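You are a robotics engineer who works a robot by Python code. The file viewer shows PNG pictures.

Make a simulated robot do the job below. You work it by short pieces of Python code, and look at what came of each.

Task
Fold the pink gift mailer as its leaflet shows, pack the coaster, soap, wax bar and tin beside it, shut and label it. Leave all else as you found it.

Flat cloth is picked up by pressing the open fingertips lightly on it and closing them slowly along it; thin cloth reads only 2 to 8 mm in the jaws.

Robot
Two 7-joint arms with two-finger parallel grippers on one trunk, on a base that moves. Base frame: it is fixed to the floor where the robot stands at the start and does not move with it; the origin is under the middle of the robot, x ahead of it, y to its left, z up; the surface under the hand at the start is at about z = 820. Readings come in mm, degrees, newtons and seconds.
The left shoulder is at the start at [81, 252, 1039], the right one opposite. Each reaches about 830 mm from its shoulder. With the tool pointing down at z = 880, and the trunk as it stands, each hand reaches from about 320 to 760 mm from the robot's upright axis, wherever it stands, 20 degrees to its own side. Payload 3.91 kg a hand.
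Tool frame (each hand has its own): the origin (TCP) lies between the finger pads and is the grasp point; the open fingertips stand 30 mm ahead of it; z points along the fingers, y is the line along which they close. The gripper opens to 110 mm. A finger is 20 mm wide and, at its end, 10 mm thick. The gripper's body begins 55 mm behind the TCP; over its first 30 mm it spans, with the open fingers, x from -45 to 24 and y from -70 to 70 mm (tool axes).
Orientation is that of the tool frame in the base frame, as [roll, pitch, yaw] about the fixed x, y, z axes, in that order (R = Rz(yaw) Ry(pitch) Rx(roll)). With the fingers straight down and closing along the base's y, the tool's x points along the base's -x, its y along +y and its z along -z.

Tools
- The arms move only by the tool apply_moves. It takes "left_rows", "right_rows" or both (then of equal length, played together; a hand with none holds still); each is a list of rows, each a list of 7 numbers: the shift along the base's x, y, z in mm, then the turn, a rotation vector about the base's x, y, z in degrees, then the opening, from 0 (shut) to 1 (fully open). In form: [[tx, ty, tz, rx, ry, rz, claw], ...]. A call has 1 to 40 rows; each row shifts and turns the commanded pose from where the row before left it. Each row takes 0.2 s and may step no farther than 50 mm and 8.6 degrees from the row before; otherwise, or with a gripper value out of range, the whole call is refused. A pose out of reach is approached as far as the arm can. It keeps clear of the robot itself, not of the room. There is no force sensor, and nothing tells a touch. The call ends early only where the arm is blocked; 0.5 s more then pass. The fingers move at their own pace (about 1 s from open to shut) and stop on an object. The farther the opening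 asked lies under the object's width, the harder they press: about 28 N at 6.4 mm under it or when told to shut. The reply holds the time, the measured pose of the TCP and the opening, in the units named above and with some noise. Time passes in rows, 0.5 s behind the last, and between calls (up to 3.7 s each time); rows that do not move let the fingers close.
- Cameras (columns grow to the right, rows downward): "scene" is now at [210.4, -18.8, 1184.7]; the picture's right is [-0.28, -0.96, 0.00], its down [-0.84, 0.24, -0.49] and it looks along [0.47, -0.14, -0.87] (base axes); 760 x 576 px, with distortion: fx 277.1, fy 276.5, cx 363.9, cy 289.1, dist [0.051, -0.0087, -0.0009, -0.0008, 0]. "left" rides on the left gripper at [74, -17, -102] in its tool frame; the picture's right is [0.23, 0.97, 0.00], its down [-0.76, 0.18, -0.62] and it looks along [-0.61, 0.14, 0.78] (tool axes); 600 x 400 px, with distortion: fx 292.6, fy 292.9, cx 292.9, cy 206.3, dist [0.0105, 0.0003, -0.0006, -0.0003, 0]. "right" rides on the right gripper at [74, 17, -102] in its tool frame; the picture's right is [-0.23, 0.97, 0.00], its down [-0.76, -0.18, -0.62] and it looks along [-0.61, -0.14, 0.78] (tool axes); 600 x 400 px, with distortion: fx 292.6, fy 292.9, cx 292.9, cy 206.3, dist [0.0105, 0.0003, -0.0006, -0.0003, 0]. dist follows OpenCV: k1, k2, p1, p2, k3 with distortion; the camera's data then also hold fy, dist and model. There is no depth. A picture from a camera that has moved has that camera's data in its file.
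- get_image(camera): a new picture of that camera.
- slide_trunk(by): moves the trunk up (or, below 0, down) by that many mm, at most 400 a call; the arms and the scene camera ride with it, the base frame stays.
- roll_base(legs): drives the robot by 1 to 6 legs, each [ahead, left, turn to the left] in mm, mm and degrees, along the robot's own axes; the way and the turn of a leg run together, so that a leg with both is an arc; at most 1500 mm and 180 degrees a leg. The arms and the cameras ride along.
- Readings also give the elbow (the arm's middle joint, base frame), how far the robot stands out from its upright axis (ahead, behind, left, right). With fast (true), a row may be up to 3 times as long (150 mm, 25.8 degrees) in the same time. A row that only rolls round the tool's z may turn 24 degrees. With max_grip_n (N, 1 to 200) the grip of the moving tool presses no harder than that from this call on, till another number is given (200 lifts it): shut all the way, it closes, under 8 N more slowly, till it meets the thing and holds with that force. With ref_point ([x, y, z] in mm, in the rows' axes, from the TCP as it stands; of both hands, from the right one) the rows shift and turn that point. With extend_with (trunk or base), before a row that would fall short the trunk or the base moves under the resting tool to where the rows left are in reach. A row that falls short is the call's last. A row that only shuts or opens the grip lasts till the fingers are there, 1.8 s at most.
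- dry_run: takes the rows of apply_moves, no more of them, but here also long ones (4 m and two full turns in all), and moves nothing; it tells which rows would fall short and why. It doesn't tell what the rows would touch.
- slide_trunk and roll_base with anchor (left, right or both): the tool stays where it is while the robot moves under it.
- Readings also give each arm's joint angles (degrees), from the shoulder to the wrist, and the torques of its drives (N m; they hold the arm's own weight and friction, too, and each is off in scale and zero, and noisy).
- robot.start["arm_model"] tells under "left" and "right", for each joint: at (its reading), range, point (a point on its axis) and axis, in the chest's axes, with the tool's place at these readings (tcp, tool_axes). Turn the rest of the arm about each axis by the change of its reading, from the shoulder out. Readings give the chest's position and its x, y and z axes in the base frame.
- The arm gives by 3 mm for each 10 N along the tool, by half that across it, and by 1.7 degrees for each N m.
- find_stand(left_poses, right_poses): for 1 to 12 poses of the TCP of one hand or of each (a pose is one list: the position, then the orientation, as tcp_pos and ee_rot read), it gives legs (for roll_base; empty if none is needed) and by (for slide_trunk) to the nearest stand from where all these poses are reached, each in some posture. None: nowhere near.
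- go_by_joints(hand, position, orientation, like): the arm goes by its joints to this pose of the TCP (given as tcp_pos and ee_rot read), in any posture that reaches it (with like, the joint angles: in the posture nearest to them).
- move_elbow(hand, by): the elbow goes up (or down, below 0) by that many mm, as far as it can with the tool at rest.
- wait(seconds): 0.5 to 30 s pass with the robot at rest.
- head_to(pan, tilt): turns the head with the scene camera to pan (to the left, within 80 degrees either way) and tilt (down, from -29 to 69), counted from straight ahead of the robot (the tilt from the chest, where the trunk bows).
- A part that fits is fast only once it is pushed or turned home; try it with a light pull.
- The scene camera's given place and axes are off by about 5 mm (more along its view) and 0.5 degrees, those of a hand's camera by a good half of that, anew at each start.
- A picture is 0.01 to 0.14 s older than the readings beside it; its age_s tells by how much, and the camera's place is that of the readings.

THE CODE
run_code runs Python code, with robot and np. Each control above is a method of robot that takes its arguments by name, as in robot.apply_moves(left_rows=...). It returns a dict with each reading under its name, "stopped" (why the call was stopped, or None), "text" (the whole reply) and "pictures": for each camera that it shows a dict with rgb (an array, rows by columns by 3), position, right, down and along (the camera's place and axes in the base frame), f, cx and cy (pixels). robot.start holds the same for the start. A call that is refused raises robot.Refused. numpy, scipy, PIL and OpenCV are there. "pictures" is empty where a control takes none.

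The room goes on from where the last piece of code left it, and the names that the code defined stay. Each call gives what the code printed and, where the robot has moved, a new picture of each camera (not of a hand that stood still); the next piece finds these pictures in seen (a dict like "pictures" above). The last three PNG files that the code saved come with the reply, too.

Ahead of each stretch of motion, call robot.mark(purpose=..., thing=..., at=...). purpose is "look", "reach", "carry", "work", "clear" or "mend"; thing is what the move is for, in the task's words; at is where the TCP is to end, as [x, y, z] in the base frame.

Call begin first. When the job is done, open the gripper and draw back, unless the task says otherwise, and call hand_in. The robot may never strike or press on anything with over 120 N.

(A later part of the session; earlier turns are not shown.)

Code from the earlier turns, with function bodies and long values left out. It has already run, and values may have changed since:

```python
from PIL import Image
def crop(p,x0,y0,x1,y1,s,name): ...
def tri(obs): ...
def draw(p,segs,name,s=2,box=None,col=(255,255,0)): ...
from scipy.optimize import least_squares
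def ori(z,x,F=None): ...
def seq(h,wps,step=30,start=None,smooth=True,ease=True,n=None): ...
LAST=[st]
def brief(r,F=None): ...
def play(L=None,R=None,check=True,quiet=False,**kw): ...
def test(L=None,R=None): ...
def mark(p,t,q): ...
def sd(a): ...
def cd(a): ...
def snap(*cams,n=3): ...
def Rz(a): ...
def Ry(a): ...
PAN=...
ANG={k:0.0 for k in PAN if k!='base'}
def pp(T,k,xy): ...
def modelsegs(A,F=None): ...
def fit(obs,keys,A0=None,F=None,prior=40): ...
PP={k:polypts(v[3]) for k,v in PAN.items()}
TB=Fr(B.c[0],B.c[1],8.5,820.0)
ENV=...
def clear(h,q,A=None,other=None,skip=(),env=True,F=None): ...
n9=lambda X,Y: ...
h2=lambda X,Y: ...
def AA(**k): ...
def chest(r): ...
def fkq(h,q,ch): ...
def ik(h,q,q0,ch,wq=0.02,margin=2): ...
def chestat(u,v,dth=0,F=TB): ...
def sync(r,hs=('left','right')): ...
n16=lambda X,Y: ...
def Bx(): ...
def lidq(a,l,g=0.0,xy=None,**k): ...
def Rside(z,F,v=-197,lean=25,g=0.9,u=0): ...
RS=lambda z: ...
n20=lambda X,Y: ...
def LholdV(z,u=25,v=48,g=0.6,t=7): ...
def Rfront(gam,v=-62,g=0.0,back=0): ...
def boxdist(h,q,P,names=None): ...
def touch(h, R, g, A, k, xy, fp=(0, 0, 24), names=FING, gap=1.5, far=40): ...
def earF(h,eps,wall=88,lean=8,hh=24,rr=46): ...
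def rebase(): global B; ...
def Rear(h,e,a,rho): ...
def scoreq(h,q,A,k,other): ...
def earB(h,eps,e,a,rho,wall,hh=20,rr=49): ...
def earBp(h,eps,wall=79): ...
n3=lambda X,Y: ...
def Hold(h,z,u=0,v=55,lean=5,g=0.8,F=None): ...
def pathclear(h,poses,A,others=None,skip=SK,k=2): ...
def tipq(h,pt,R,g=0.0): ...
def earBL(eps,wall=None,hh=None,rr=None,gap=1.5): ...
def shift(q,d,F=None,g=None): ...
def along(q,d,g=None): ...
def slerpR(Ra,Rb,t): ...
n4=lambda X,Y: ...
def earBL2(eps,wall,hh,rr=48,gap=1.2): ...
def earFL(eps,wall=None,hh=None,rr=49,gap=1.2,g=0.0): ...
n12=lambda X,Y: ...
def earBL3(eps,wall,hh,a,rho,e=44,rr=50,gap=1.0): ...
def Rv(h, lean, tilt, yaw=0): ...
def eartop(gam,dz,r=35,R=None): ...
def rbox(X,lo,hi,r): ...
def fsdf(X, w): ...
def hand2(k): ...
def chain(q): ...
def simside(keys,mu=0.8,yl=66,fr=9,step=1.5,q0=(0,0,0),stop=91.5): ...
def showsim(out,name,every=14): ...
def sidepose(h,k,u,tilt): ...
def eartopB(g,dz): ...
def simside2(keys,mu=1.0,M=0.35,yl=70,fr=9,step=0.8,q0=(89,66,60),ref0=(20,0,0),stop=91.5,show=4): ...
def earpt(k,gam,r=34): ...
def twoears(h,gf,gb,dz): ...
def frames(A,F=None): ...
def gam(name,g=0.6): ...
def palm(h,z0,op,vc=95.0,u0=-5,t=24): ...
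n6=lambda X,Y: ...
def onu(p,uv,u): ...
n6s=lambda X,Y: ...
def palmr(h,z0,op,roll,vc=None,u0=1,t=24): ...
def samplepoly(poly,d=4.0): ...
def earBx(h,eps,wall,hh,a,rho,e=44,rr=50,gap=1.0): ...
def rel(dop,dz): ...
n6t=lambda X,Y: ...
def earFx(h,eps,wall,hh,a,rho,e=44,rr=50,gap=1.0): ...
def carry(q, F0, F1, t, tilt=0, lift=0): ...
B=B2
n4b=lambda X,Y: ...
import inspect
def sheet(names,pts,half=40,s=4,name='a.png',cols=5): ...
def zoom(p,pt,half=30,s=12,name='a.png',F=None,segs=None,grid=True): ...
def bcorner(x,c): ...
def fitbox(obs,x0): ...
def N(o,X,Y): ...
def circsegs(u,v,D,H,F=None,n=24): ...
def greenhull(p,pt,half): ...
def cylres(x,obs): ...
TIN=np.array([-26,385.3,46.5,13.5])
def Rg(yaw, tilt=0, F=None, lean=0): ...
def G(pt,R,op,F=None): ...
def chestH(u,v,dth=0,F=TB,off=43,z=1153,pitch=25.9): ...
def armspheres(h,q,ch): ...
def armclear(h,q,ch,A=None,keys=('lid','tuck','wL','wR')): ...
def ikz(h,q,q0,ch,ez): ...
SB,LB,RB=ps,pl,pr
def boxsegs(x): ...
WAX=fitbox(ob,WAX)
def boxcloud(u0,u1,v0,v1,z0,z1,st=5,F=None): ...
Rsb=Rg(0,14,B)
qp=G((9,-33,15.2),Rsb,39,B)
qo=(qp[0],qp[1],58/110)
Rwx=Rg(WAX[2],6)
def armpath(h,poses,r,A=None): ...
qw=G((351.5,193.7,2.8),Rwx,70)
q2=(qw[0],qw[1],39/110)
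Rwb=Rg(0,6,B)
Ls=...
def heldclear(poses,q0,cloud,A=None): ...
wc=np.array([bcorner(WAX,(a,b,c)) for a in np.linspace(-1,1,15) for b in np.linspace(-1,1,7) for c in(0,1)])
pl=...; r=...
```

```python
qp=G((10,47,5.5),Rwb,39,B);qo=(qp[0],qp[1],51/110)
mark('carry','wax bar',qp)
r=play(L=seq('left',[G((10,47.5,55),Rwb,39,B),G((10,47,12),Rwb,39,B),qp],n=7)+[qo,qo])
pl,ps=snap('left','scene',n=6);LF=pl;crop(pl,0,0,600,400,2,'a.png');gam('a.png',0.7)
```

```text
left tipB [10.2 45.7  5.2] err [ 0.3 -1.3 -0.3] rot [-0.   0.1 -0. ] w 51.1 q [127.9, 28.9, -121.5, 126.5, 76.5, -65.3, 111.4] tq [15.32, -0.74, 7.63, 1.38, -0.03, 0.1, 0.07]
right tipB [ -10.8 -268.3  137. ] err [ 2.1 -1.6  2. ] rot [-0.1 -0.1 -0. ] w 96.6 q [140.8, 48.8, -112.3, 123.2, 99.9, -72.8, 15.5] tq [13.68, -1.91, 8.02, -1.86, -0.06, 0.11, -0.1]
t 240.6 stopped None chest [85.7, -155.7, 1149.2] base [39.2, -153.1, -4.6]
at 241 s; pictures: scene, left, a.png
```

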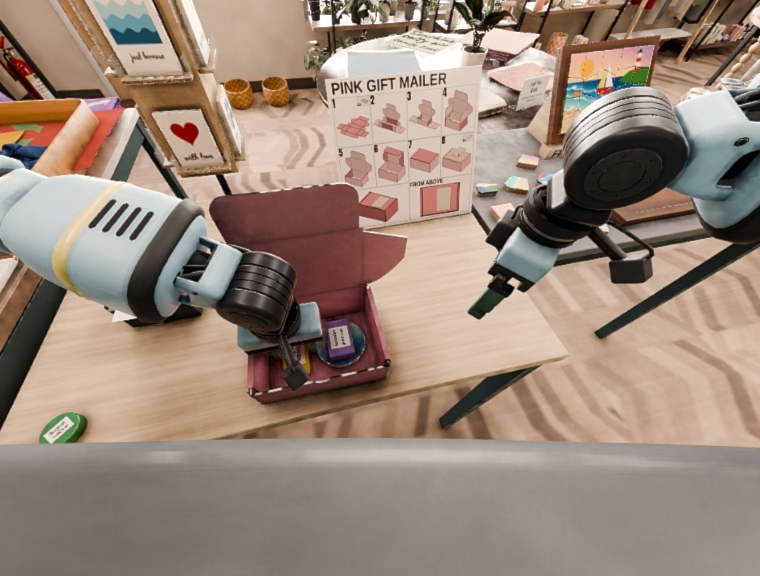

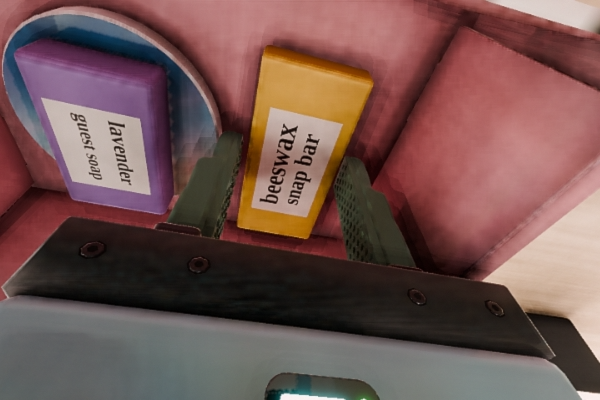

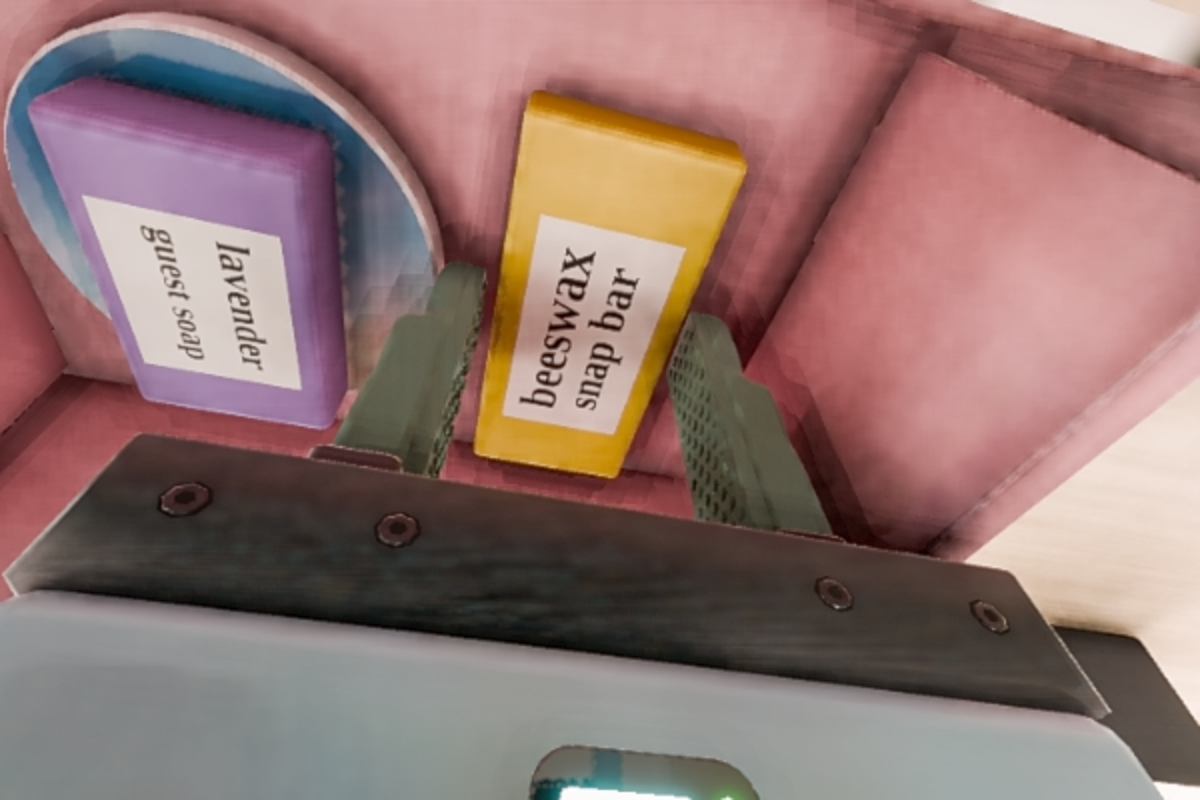

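```python
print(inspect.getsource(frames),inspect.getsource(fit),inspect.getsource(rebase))
def Rw(h,lean,tilt=0,yaw=0):
    s=1 if h=='left' else -1
    return B.R@Rz(yaw)@Ry(-tilt)@ori((0,-s*sd(lean),-cd(lean)),(0,s*cd(lean),-sd(lean)))
def lidfr(beta=None,lid=None):
    beta=ANG['back'] if beta is None else beta;lid=ANG['lid'] if lid is None else lid
    H=np.array([69.3+78.5*cd(beta),0,1.2+78.5*sd(beta)]);th=beta-90+lid
    return H,np.array([-sd(th),0,cd(th)]),np.array([-cd(th),0,-sd(th)]),th
def lidpose(h,n,v,x,lean,op,LF_=None):
    # centre between the fingertips at lid coords (n inside normal, v outward, x up the lid)
    H,X,Nn,th=LF_ or lidfr();s=1 if h=='left' else -1
    return tipq(h,H+X*x+Nn*n+[0,s*v,0],Rw(h,lean,th),op/110)
def wingpose(h,phi,rho=48,x=72,lean=60,gap=0,w0=54,LF_=None):
    off=1.2+5*abs(cd(phi))+(5*sd(lean)+10*cd(lean))*abs(sd(phi))+gap
    nQ=rho*sd(phi)-off*cd(phi);vQ=92+rho*cd(phi)+off*sd(phi)
    w=w0 if phi<=90 else min(w0,nQ-5+np.interp(phi,[90,150,175],[9,3,1.2]))
    return lidpose(h,nQ-5-w/2,vQ-5*sd(lean),x-5*cd(lean),lean,max(w,0),LF_)
def tuckpose(h,phi,tilt,op,s_=42,v=-10,beta=None,lid=None,gap=0):
    # front fingertip touches the tuck's outer face at s_ from its crease
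    H,X,Nn,th=lidfr(beta,lid);e=X*cd(phi)+Nn*sd(phi);m=X*sd(phi)-Nn*cd(phi)
    R=Rw(h,0,tilt);Rl=B.R.T@R;z=Rl[:,2];yb=np.cross([0,1,0],z);yb=yb if yb[0]>0 else -yb   # yb: from the front finger to the back finger
    C=H+X*133+e*s_+m*(1.2+gap)+[0,v,0]
    inner=C if (yb@m)<=0 else C+yb*10       # inner edge of the fingertip touches, or else its outer edge
    return tipq(h,inner+yb*op/2,R,op/110)
r=LAST[0]
def chk(h,named,st,seed):
    ch=chestH(*st);s=seed
    for k,q in named:
        s,e=ik(h,q,s,ch);pts=fkq(h,s,ch)[2];print('  ',k,s,e,'d',round(np.linalg.norm(pts[5]-pts[1])),'elbow',np.round(B.l(pts[3])))
for st in[(-470,0,0)]:
    chk('left',[('tin',G((-26,385,3),Rg(-30),70)),('box',G((8,38,16),Rg(0,0,B),60,B)),('up',G((0,150,150),Rg(-45,0,B),60,B))]+[('w%d'%p,wingpose('left',p)) for p in(0,45,90,135,178)]+[('t0',tuckpose('left',0,0,50)),('t90',tuckpose('left',90,0,50)),('t2',tuckpose('left',95,20,50,beta=90,lid=35)),('t3',tuckpose('left',103,38,50,beta=90,lid=70)),('press',tipq('left',(-30,-10,80),Rw('left',0,5),.4))],st,r['left_joint angles'])
    chk('right',[('hold',lidpose('right',0,55,85,45,0))]+[('w%d'%p,wingpose('right',p)) for p in(0,45,90,135,178)]+[('stop',tipq('right',(72+71,-15,40),Rw('right',55),1))],st,r['right_joint angles'])
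```

```text
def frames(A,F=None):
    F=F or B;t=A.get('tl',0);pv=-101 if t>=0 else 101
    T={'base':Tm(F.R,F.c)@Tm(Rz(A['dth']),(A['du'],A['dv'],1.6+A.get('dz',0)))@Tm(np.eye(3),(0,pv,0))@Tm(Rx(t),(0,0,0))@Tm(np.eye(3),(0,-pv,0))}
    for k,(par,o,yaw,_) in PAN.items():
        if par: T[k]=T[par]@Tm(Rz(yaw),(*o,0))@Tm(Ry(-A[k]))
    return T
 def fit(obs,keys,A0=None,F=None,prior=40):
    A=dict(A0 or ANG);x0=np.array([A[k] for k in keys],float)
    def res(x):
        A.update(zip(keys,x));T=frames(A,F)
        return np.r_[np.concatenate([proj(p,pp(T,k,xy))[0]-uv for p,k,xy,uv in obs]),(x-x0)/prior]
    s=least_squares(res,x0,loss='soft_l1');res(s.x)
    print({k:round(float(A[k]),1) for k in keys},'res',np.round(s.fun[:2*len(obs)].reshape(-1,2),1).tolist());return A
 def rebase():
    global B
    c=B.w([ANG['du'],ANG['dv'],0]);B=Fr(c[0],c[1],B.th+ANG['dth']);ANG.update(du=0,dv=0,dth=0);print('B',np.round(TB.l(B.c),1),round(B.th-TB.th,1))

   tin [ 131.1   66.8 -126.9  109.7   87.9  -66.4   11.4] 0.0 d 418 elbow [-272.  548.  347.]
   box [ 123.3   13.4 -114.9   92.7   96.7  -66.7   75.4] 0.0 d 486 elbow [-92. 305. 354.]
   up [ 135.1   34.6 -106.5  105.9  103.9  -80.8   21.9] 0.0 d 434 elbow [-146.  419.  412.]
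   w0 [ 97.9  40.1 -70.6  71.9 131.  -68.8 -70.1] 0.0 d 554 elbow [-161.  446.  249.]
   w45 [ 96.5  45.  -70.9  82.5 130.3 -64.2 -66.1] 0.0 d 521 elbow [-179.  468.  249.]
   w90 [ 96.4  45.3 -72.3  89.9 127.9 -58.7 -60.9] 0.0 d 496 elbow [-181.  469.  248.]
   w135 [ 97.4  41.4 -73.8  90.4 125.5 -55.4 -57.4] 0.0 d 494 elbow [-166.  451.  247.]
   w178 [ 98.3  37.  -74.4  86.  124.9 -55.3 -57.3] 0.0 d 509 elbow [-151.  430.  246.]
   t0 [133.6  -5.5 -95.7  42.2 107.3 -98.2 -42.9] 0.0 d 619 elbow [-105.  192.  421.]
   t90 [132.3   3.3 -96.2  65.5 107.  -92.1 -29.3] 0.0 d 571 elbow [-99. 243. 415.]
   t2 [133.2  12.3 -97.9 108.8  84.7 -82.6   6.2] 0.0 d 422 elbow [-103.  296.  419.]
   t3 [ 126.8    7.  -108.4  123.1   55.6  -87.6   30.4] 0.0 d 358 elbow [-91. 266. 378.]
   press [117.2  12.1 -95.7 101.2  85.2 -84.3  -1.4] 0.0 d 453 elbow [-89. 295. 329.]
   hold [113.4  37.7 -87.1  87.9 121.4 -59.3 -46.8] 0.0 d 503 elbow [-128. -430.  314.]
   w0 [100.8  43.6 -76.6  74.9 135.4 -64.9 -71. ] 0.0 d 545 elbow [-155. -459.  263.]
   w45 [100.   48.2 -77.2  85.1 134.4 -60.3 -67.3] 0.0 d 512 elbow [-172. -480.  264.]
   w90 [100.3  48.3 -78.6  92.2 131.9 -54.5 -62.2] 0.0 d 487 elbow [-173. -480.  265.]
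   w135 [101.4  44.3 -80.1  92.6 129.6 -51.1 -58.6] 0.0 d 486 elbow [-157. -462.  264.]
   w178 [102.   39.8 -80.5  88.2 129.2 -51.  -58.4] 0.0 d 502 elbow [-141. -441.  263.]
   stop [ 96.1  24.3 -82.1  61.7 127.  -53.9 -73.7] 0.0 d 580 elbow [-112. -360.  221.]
at 241 s; pictures: none, as the robot has not moved
```

```python
Ls=seq('left',[shift(qo,(0,0,50)),G((8,52,104),Rwb,56,B),G((4,90,122),Rg(-8,5,B),66,B)],n=7)
mark('clear','wax bar',Ls[-1]);r=play(L=Ls,quiet=True)
robot.mark(purpose='reach',thing='tin',at=[float(v) for v in np.round(TB.w([-26,385,33]),1)])
r=robot.roll_base(legs=[[-83,-21,13.1]]);LAST[0]=r;sync(r);brief(r)
bx,by,bh=r['robot x, y, heading'];print(np.round(TB.l(np.array([bx,by,820.])),1),bh-8.5)
ps,pl,pr=snap('scene','left','right',n=4);SC=ps
t1,_=zoom(ps,(-26,385,7),30,10,None,segs=circsegs(*TIN));Image.fromarray(t1).save('a.png')
s=least_squares(cylres,TIN,args=([(ps,greenhull(ps,(-25,385,8),45))],));print(np.round(s.x,1))
```

```text
left tipB [-110.3  164.4  121.6] err [0. 0. 0.] rot [0. 0. 0.] w 66.1 q [139.8, 42.3, -112.8, 134.6, 93.6, -73.4, 93.2] tq [13.53, -2.03, 7.37, -0.53, 0.0, 0.18, 0.07]
right tipB [ -44.6 -186.2  136.5] err [0. 0. 0.] rot [0. 0. 0.] w 96.6 q [139.7, 48.6, -112.9, 123.0, 99.1, -72.1, 15.5] tq [14.04, -0.89, 8.13, -1.82, -0.07, 0.1, -0.11]
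t 244.6 stopped None chest [0.5, -169.7, 1156.0] base [-43.8, -176.7, 8.6]
[-470.1    0.5    0. ] 0.09999999999999964
[ -7.2 382.6  66.8  34. ]
at 245 s; pictures: scene, right, left, a.png
```

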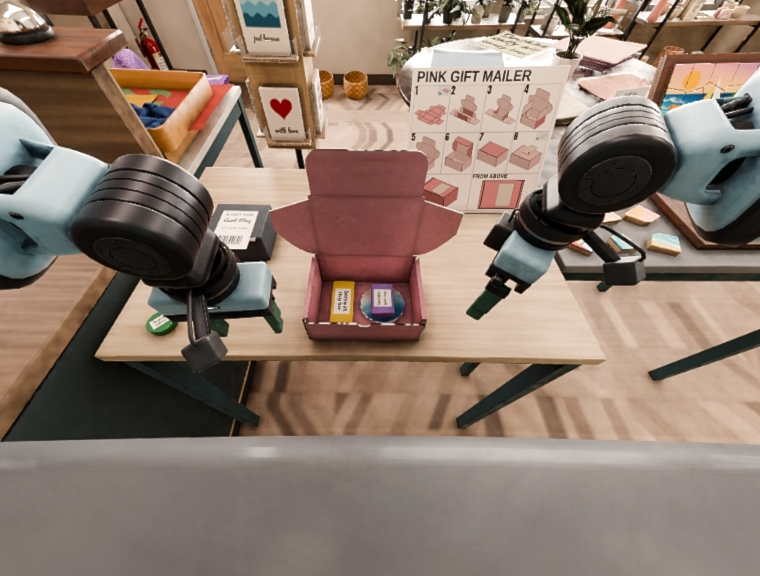

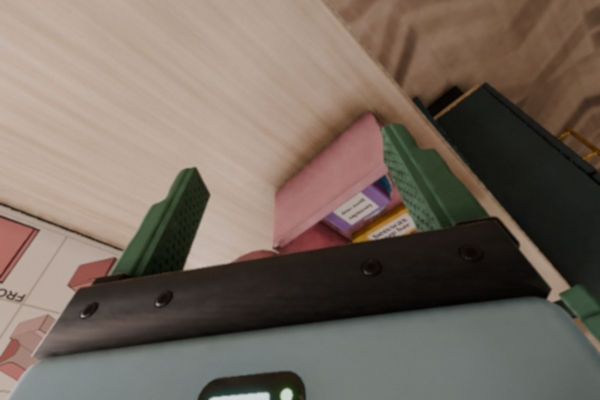

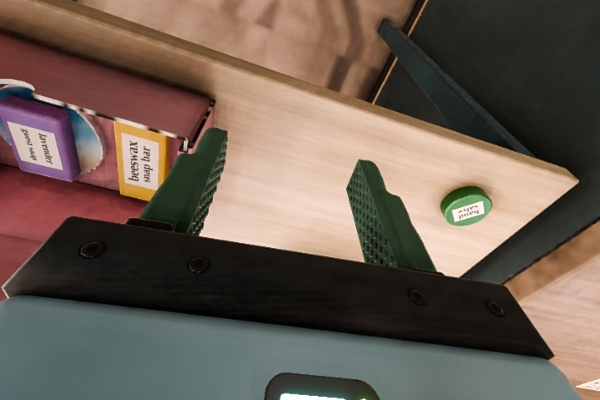

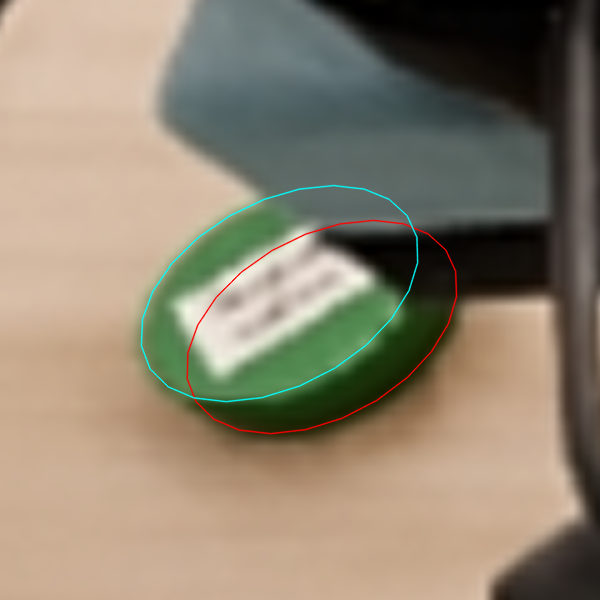

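```python
s=least_squares(cylres,TIN,args=([(pl,greenhull(pl,(-26,385,8),32))],));print(np.round(s.x,1))
tc=(TIN[:2]+s.x[:2])/2 if np.linalg.norm(s.x[:2]-TIN[:2])<6 else TIN[:2]
Rt=Rg(-20,3);qt=G((tc[0],tc[1],2.6),Rt,72)
Ls=seq('left',[G((-55,300,100),Rg(-16,3),72),G((tc[0]-3,tc[1]-6,40),Rt,72),qt],n=11)
mark('reach','tin',qt);r=play(L=Ls,quiet=True);brief(r,TB)
pl,=snap('left',n=2);draw(pl,circsegs(*tc,46.5,13.5),'a.png',2)
```

```text
[-29.4 383.2  45.7  14.3]
left tipB [-28.5 385.1   4.4] err [-0.8  1.   1.8] rot [-0.1 -0.1 -0.2] w 72.2 q [128.3, 70.4, -122.8, 112.6, 84.3, -65.9, 22.1] tq [11.96, -3.25, 7.54, 0.84, 0.05, 0.27, 0.09]
right tipB [ -41.3 -189.7  137.4] err [-0.9 -0.8  0.9] rot [ 0.1 -0.1  0. ] w 96.6 q [140.3, 48.7, -112.6, 123.2, 99.5, -72.4, 15.5] tq [13.39, -1.66, 7.86, -2.08, -0.16, 0.2, -0.11]
t 247.3 stopped None chest [-0.8, -169.1, 1153.8] base [-44.0, -176.7, 8.6]
at 247 s; pictures: scene, left, a.png
```

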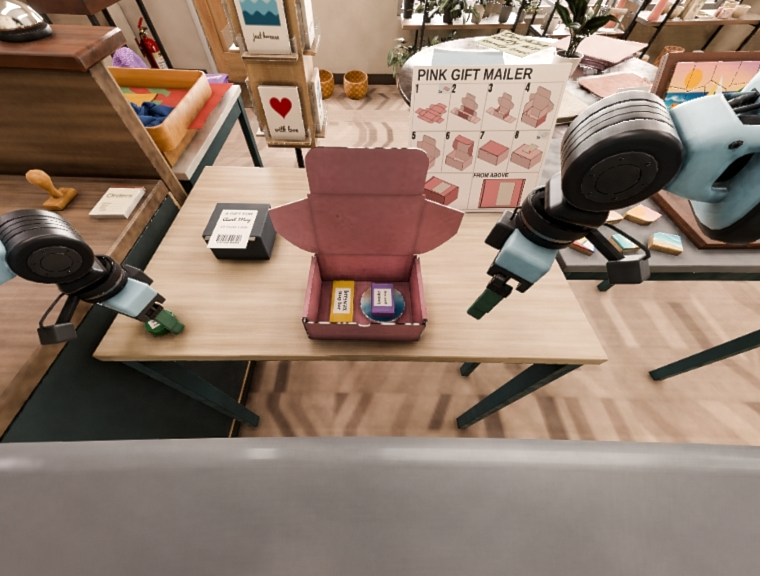

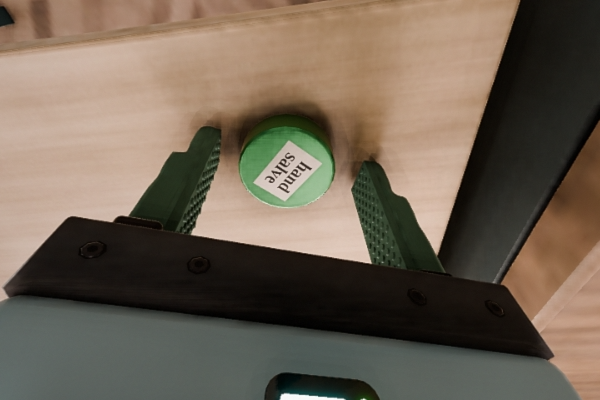

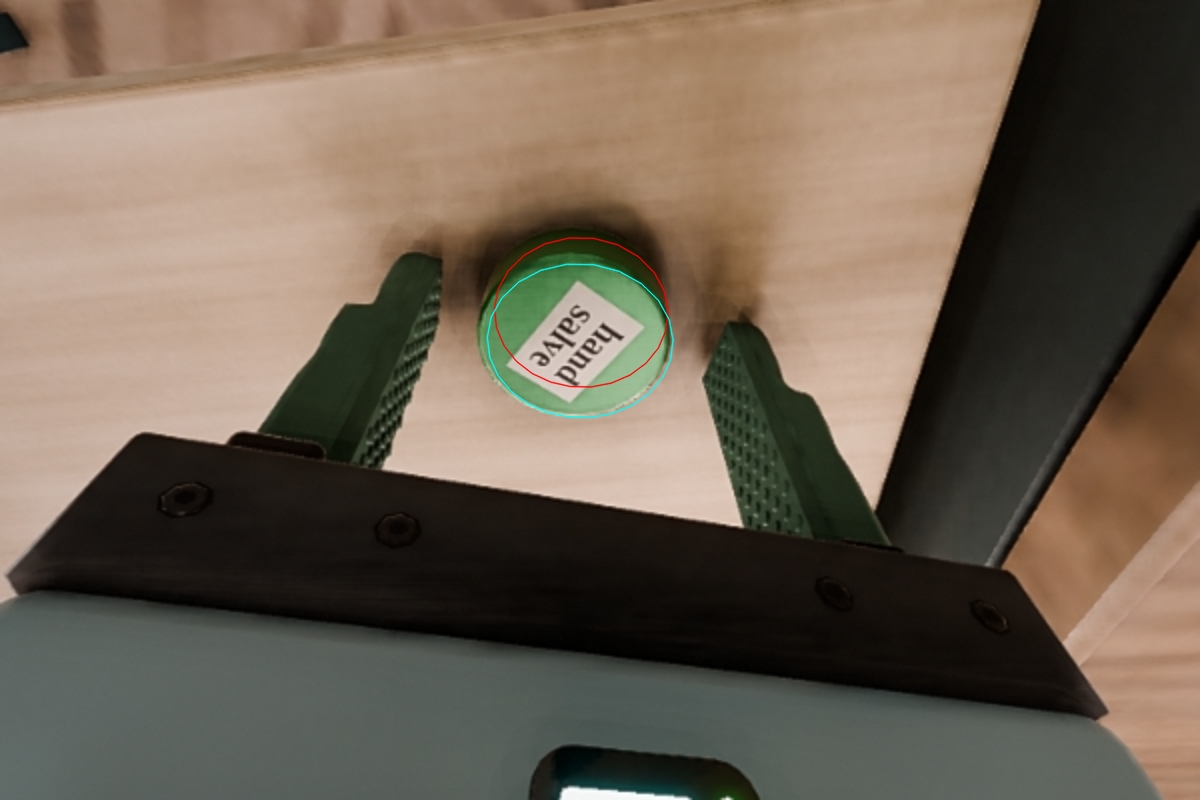

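```python
SD,=snap('scene',n=6)
q2=(qt[0],qt[1],41.5/110)
r=play(L=[q2]*3,quiet=True);print(r['left_gripper_width'])
Rtb=Rg(-22,3,B);qp=G((7,40,16.6),Rtb,41.5,B);qo=(qp[0],qp[1],56/110)
Ls=seq('left',[G((tc[0],tc[1]-8,40),Rt,41.5),G((-20,270,108),Rt,41.5),G((-4,120,112),Rtb,41.5,B),G((5,48,92),Rtb,41.5,B),G((7,40,45),Rtb,41.5,B),qp],n=18)
print(min(clear('left',q,ANG,skip=('table','coaster'))[0] for q in Ls),clear('left',qo,ANG)[:4]);armpath('left',Ls,r)
if 43<r['left_gripper_width']<51:
    mark('carry','tin',qp);r=play(L=Ls+[qo,qo])
```

```text
46.4
(12.8, 'wrist', 'lid') [(10.5, 'f+', 'iL'), (10.5, 'f+', 'sL'), (12.8, 'wrist', 'lid'), (13.9, 'wrist', 'tuck')]
[(0.0, 227.0), (0.0, 227.5), (0.0, 223.9), (0.0, 214.4), (0.0, 202.6), (0.0, 189.3), (0.0, 175.4), (0.0, 161.5), (0.0, 137.9), (0.0, 115.2), (0.0, 94.6), (0.0, 78.8), (0.0, 65.8), (0.0, 57.0), (0.0, 50.6), (0.0, 46.5), (0.0, 45.6), (0.0, 44.9)]
left tipB [ 7.3 40.9 18.4] err [0.4 0.9 1.8] rot [ 0.1  0.2 -0.2] w 56.3 q [120.6, 15.8, -112.1, 95.8, 90.4, -67.3, 56.5] tq [18.46, -0.19, 8.13, -0.15, -0.08, 0.26, 0.06]
right tipB [ -44.8 -186.7  136.1] err [-0.2 -0.5 -0.4] rot [0. 0. 0.] w 96.6 q [139.3, 48.5, -113.1, 123.0, 98.9, -71.8, 15.5] tq [14.39, -0.8, 8.27, -1.63, -0.06, 0.11, -0.1]
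t 252.5 stopped None chest [-2.0, -169.7, 1158.1] base [-44.0, -176.7, 8.6]
at 253 s; pictures: scene, left
```

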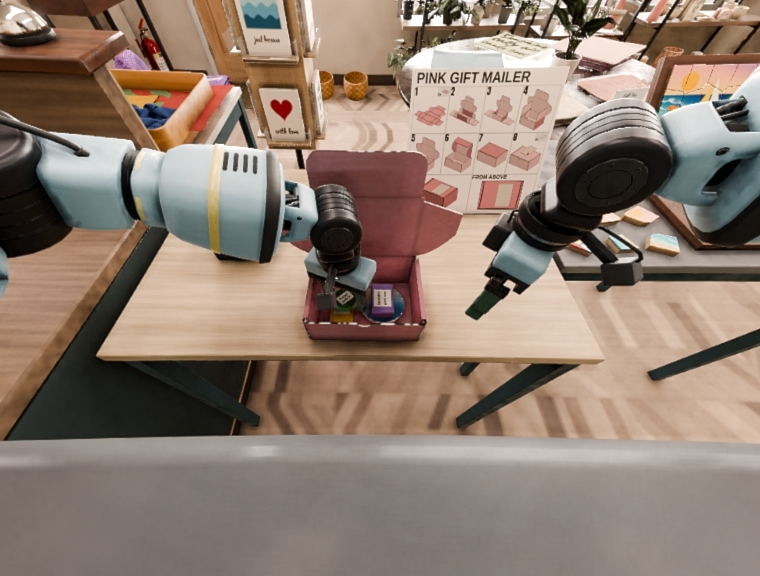

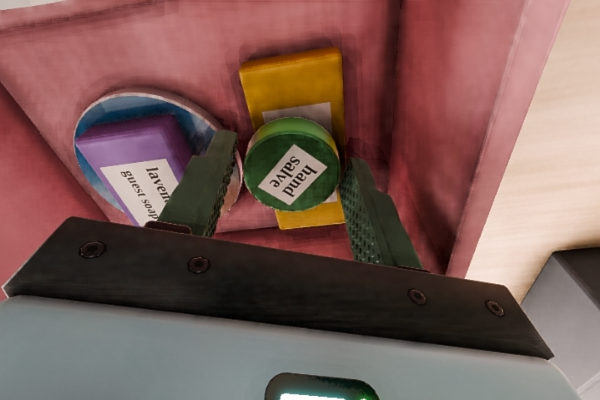

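```python
crop(SD,260,135,475,350,5,'a.png');gam('a.png',0.7);crop(SB,175,175,420,410,4.5,'b.png');gam('b.png',0.7)
```

```text
at 253 s; pictures: a.png, b.png
```

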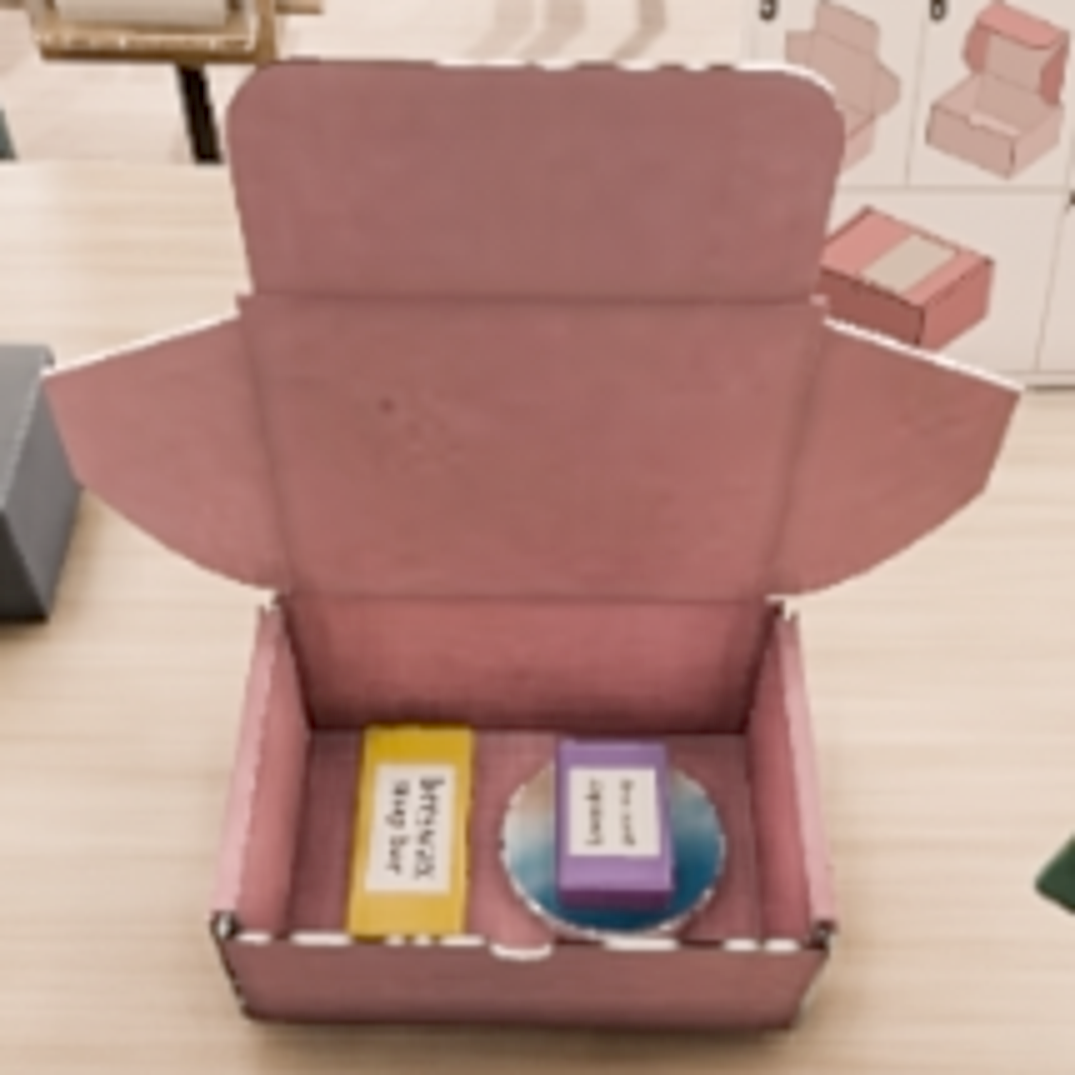

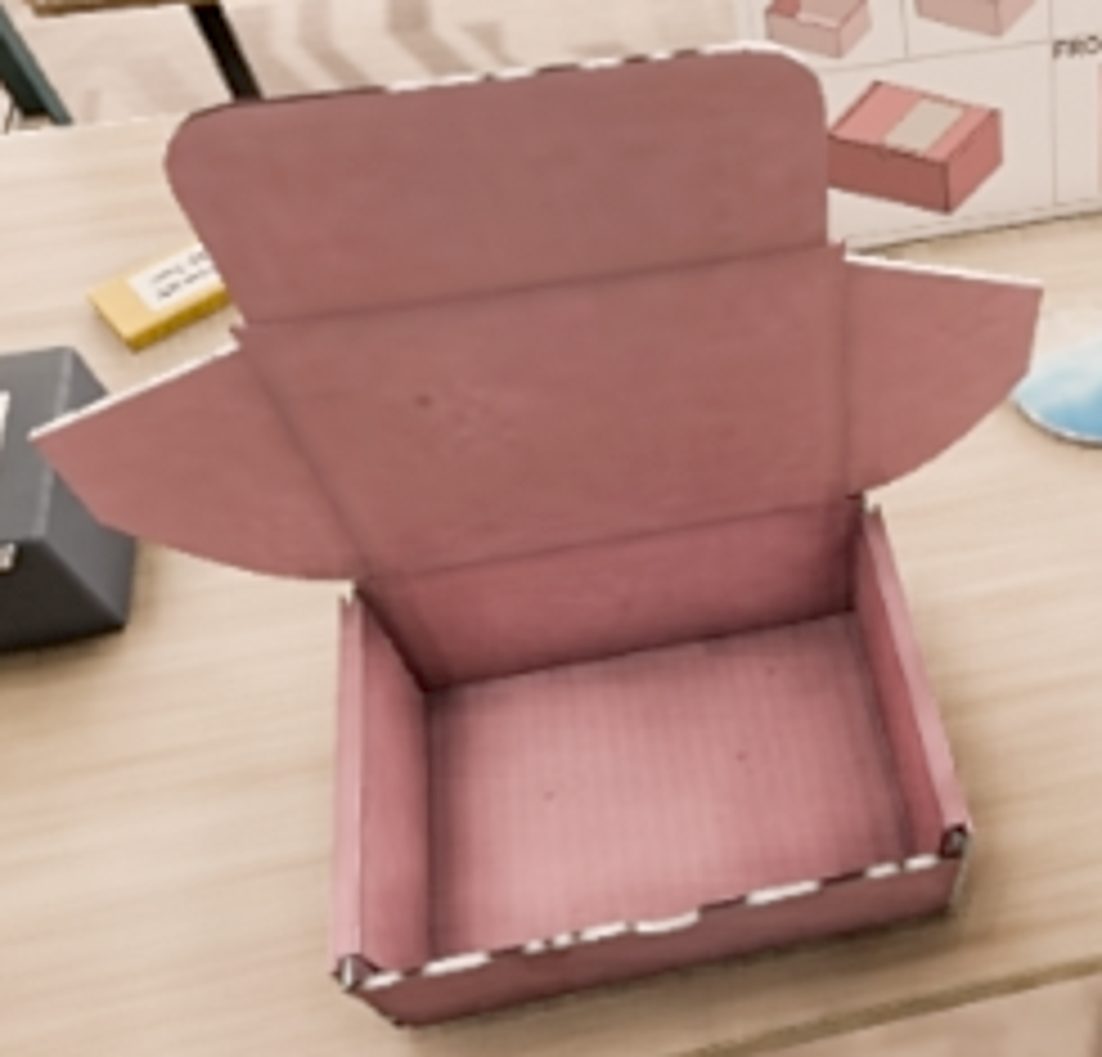

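```python
oD=(260,135,5);oB=(175,175,4.5)
cs={'wLtip':('wL',(69,-101),(42,376),(30,436)),'wRtip':('wR',(69,101),(1022,391),(1043,288)),'lidL':('lid',(133,92),(238,296),(230,325)),'lidR':('lid',(133,-92),(828,300),(846,240)),
'wLlow':('wL',(69,-57.5),(80,480),(100,520)),'wRlow':('wR',(69,57.5),(985,490),(1030,365)),'fL':('front',(78.5,-100),(230,936),(358,985)),'fR':('front',(78.5,100),(815,946),(955,858)),
'bL':('base',(68,94.5),(312,729),(428,692)),'bR':('base',(68,-94.5),(746,735),(853,611)),'hL':('back',(78.5,100),(275,594),(355,582)),'hR':('back',(78.5,-100),(783,601),(866,494))}
obs=[]
T=frames(ANG)
for k,(pn,xy,a,b) in cs.items():
    obs+=[(SD,pn,xy,N(oD,*a)),(SB,pn,xy,N(oB,*b))]
    X,e=tri([(SD,N(oD,*a)),(SB,N(oB,*b))]);print(k,np.round(B.l(X),1),np.round(B.l(pp(T,pn,xy)[0]),1))
A1=fit(obs,['du','dv','dth','back','lid','front','wL','wR','dz'])
```

```text
wLtip [ 76.5 161.1 185.3] [ 81.4 161.  180.7]
wRtip [  71.8 -159.7  188.7] [  81.4 -161.   180.7]
lidL [ 80.8  92.5 214.9] [ 83.1  92.  212.6]
lidR [ 74.5 -91.8 220.5] [ 83.1 -92.  212.6]
wLlow [ 75.3 160.5 141.6] [ 79.2 161.  137.2]
wRlow [  90.5 -168.3  128. ] [  79.2 -161.   137.2]
fL [-76.4  95.7  82.3] [-77.5 100.   79.7]
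fR [-78.6 -95.9  86. ] [ -77.5 -100.    79.7]
bL [66.4 92.4  6.6] [68.  94.5  1.6]
bR [ 66.1 -94.3   8.2] [ 68.  -94.5   1.6]
hL [76.1 99.  81.9] [ 76.1 100.   79.8]
hR [  75.7 -100.3   82.6] [  76.1 -100.    79.8]
{'du': -0.3, 'dv': -0.5, 'dth': -0.0, 'back': 85.7, 'lid': 2.7, 'front': 84.7, 'wL': 0.9, 'wR': 0.4, 'dz': 4.0} res [[0.5, 0.2], [0.8, 0.1], [-0.4, -0.2], [0.1, -0.7], [0.1, -0.3], [0.5, 0.2], [-0.1, 0.5], [-0.1, 0.1], [-0.3, -0.3], [0.8, 0.3], [-0.3, 0.2], [-0.3, 1.7], [-2.3, -0.2], [-3.5, 0.6], [2.6, -0.1], [2.4, -1.2], [-0.4, -0.2], [-0.9, -0.3], [-0.3, 0.0], [0.6, 0.0], [-0.3, -0.2], [-0.7, -0.1], [0.4, -0.0], [0.2, -0.0]]
at 253 s; pictures: none, as the robot has not moved
```

```python
ANG.update(back=85.7,lid=2.5,front=84.7);ENV.pop('coaster',None)
qh=lidpose('right',0,55,85,45,30)
Rs=seq('right',[tipq('right',(0,-185,205),Rw('right',22,2,-20),60/110),tipq('right',(68,-135,238),Rw('right',42,-1,-3),38/110),along(qh,-62,34/110),qh],n=20)
qw0=wingpose('left',0,gap=9)
Ls=seq('left',[shift(qo,(0,0,50)),G((2,55,108),Rg(-24,3,B),56,B),tipq('left',(10,160,140),Rw('left',22,0,35),54/110),tipq('left',(85,200,150),Rw('left',52,-2,5),54/110),shift(qw0,(0,32,2)),qw0],n=20)
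pathclear('left',Ls,ANG,others=Rs,skip=());pathclear('right',Rs,ANG,others=Ls,skip=())
armpath('left',Ls,r);armpath('right',Rs,r);test(L=Ls,R=Rs)
```

```text
0 [ 7. 40. 28.] 0.51 [(9.7, 'wrist', 'lid'), (9.7, 'wrist', 'tuck')]
1 [ 7. 40. 51.] 0.51 [(10.4, 'wrist', 'tuck'), (11.2, 'f+', 'iL')]
2 [ 6. 43. 83.] 0.51 [(12.1, 'wrist', 'tuck'), (15.2, 'f+tip', 'iL')]
3 [  2.  56. 109.] 0.51 [(22.7, 'wrist', 'tuck'), (27.6, 'f+tip', 'iL')]
4 [  2.  71. 118.] 0.51 [(31.5, 'rail', 'wL'), (34.2, 'neck', 'tuck')]
5 [  3.  90. 126.] 0.5 [(36.3, 'rail', 'wL'), (40.8, 'plug', 'tuck')]
6 [  5. 111. 132.] 0.5 [(40.5, 'f+tip', 'wL'), (40.7, 'f+', 'wL')]
7 [  6. 132. 136.] 0.5 [(37.2, 'f+tip', 'wL'), (37.5, 'f+', 'wL')]
8 [  8. 150. 139.] 0.49 [(34.2, 'f+tip', 'wL'), (37.5, 'f+', 'wL')]
9 [ 11. 163. 140.] 0.49 [(34.1, 'f+tip', 'wL'), (40.4, 'f+', 'wL')]
10 [ 15. 173. 141.] 0.49 [(33.8, 'f+tip', 'wL'), (43.3, 'f+', 'wL')]
11 [ 24. 183. 143.] 0.49 [(33.9, 'f+tip', 'wL'), (46.5, 'f+', 'wL')]
12 [ 35. 191. 144.] 0.49 [(35.0, 'f+tip', 'wL'), (49.4, 'f+', 'wL')]
13 [ 48. 198. 146.] 0.49 [(36.8, 'f+tip', 'wL'), (52.3, 'f+', 'wL')]
14 [ 63. 201. 147.] 0.49 [(41.0, 'f+tip', 'wL'), (48.2, 'f-tip', 'wL')]
15 [ 78. 201. 149.] 0.49 [(39.5, 'f-tip', 'wL'), (46.9, 'f+tip', 'wL')]
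16 [ 99. 193. 150.] 0.49 [(25.1, 'f-tip', 'wL'), (44.9, 'f-', 'wL')]
17 [124. 169. 149.] 0.49 [(10.3, 'f-tip', 'wL'), (24.5, 'f-', 'wL')]
18 [126. 148. 148.] 0.49 [(6.3, 'f-', 'wL'), (11.3, 'f-tip', 'wL')]
19 [125. 136. 147.] 0.49 [(4.2, 'f-', 'wL'), (10.2, 'f-tip', 'wL')]
0 [ -42. -186.  142.] 0.85 [(78.2, 'f+tip', 'oR'), (78.9, 'f+tip', 'sR')]
1 [ -37. -186.  153.] 0.81 [(76.8, 'f-tip', 'wR'), (78.1, 'f-', 'wR')]
2 [ -29. -186.  168.] 0.75 [(70.3, 'f-tip', 'wR'), (73.5, 'f-', 'wR')]
3 [ -21. -186.  181.] 0.69 [(63.9, 'f-tip', 'wR'), (71.9, 'f-', 'wR')]
4 [ -13. -185.  192.] 0.63 [(59.2, 'f-tip', 'wR'), (72.4, 'f-', 'wR')]
5 [  -4. -185.  201.] 0.57 [(56.6, 'f-tip', 'wR'), (74.0, 'f-', 'wR')]
6 [   4. -184.  208.] 0.53 [(54.4, 'f-tip', 'wR'), (74.6, 'f-', 'wR')]
7 [  15. -181.  215.] 0.5 [(51.5, 'f-tip', 'wR'), (74.0, 'f-', 'wR')]
8 [  26. -176.  221.] 0.47 [(49.7, 'f-tip', 'wR'), (73.5, 'f-', 'wR')]
9 [  38. -168.  227.] 0.44 [(46.9, 'f-tip', 'wR'), (71.7, 'f-', 'wR')]
10 [  49. -159.  231.] 0.41 [(45.7, 'f-tip', 'wR'), (67.5, 'f-tip', 'lid')]
11 [  58. -149.  235.] 0.39 [(44.6, 'f-tip', 'wR'), (56.9, 'f-tip', 'tuck')]
12 [  66. -139.  238.] 0.36 [(43.0, 'f-tip', 'wR'), (46.1, 'f-tip', 'tuck')]
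13 [  71. -127.  235.] 0.34 [(35.3, 'f-tip', 'tuck'), (37.3, 'f-tip', 'wR')]
14 [  77. -112.  221.] 0.32 [(23.0, 'f-tip', 'wR'), (23.6, 'f-tip', 'tuck')]
15 [ 79. -97. 207.] 0.31 [(16.6, 'f+tip', 'lid'), (16.6, 'f+tip', 'wR')]
16 [ 81. -83. 194.] 0.3 [(14.4, 'f+tip', 'lid'), (14.4, 'f+tip', 'wR')]
17 [ 80. -70. 180.] 0.29 [(13.7, 'f+', 'lid'), (13.7, 'f+', 'tuck')]
18 [ 79. -60. 169.] 0.28 [(12.4, 'plug', 'tuck'), (14.3, 'f+', 'lid')]
19 [ 78. -55. 164.] 0.27 [(6.1, 'plug', 'tuck'), (11.1, 'rail', 'tuck')]
[(0.0, 41.2), (0.0, 41.9), (0.0, 46.0), (0.0, 58.4), (0.0, 71.6), (0.0, 86.6), (0.0, 104.1), (0.0, 124.2), (0.0, 144.1), (0.0, 162.0), (0.0, 172.7), (0.0, 177.5), (0.0, 181.6), (0.0, 186.1), (0.0, 189.6), (0.0, 192.7), (0.0, 189.5), (0.0, 176.1), (0.0, 157.0), (0.0, 145.8)]
[(0.0, 162.7), (0.0, 170.4), (0.0, 180.4), (0.0, 189.7), (0.0, 198.0), (0.0, 205.1), (0.0, 209.8), (0.0, 211.8), (0.0, 211.4), (0.0, 209.7), (0.0, 205.9), (0.0, 201.8), (0.0, 196.8), (0.0, 187.5), (0.0, 167.9), (0.0, 148.7), (0.0, 130.7), (0.0, 112.7), (0.0, 99.4), (0.0, 92.8)]
20 every row is in reach
at 253 s; pictures: scene
```

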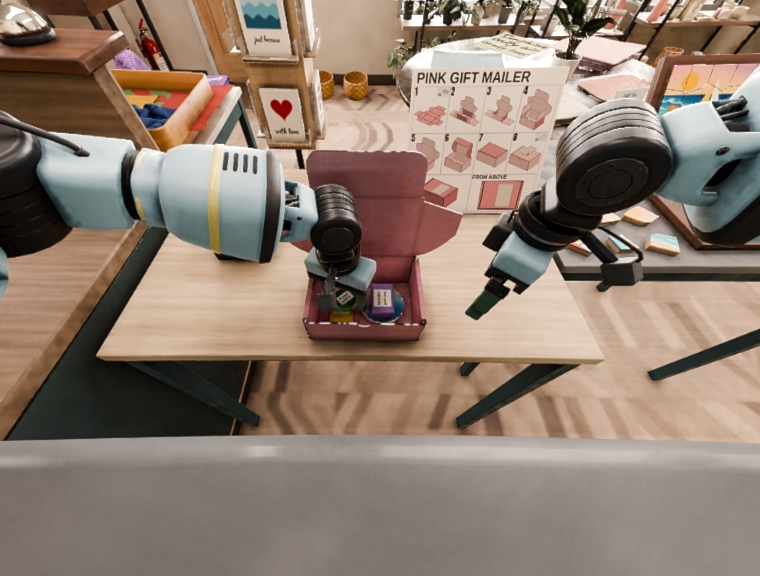

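```python
qh=lidpose('right',0,58,84,48,30);print(clear('right',qh,ANG)[:5])
Rs=seq('right',[tipq('right',(0,-185,205),Rw('right',22,2,-20),60/110),tipq('right',(68,-138,232),Rw('right',44,-1,-3),38/110),along(qh,-62,34/110),qh],n=20)
for p in(20,45,70,90,110,135,155,170,178):
    print(p,clear('left',wingpose('left',p),AA(wL=p),other=qh)[:5])
mark('reach','mailer lid (right hand holds it) and left wing',qw0)
r=play(L=Ls,R=Rs)
ps,pl,pr=snap('scene','left','right',n=3)
draw(pl,modelsegs(ANG),'a.png',2);draw(pr,modelsegs(ANG),'b.png',2)
```

```text
[(12.5, 'rail', 'wR'), (13.7, 'plug', 'tuck'), (15.0, 'f+', 'lid'), (15.0, 'f+', 'wR'), (15.0, 'f+tip', 'lid')]
20 [(1.7, 'f-tip', 'wL'), (3.4, 'f-', 'wL'), (39.0, 'f-tip', 'lid'), (39.7, 'cam', 'label'), (43.5, 'cam', 'disp')]
45 [(2.6, 'f-tip', 'wL'), (12.2, 'f-', 'wL'), (38.8, 'f-tip', 'lid'), (40.2, 'cam', 'label'), (46.5, 'f+tip', 'lid')]
70 [(1.8, 'f-tip', 'wL'), (19.1, 'f-', 'wL'), (25.4, 'f+tip', 'lid'), (25.5, 'f+tip', 'wL'), (40.4, 'f-tip', 'lid')]
90 [(1.2, 'f-tip', 'wL'), (11.1, 'f+tip', 'lid'), (11.1, 'f+tip', 'wL'), (22.4, 'f-', 'wL'), (24.9, 'f+', 'lid')]
110 [(1.5, 'f-tip', 'wL'), (7.0, 'f+tip', 'lid'), (7.0, 'f+tip', 'wL'), (9.5, 'f+', 'lid'), (9.5, 'f+', 'wL')]
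135 [(1.9, 'f-tip', 'wL'), (4.5, 'f+', 'lid'), (4.5, 'f+', 'wL'), (4.5, 'f+tip', 'lid'), (5.9, 'f+tip', 'wL')]
155 [(1.9, 'f-tip', 'wL'), (2.7, 'f+', 'lid'), (2.7, 'f+', 'wL'), (2.7, 'f+tip', 'lid'), (9.8, 'f+tip', 'wL')]
170 [(1.6, 'f+', 'lid'), (1.6, 'f+', 'wL'), (1.6, 'f+tip', 'lid'), (1.7, 'f-tip', 'wL'), (5.3, 'f-', 'wL')]
178 [(1.2, 'f+', 'lid'), (1.2, 'f+', 'wL'), (1.2, 'f+tip', 'lid'), (1.3, 'f-tip', 'wL'), (2.0, 'f-', 'wL')]
left tipB [124.7 136.2 148.3] err [0.1 0.5 0.8] rot [-0.  -0.   0.2] w 54.1 q [106.0, 40.7, -85.0, 70.7, 141.8, -63.9, -76.6] tq [19.87, 1.64, 8.46, 1.96, 0.83, 0.36, 0.01]
right tipB [ 76.8 -60.  161.9] err [-1.  -2.  -1.5] rot [-0.2  0.   0. ] w 30.5 q [117.7, 39.9, -95.3, 89.9, 129.1, -52.6, -52.9] tq [18.82, 1.18, 9.78, -0.08, 0.4, 0.38, -0.06]
t 257.2 stopped None chest [-1.6, -169.6, 1155.2] base [-44.0, -176.7, 8.6]
at 257 s; pictures: scene, right, left, a.png, b.png
```

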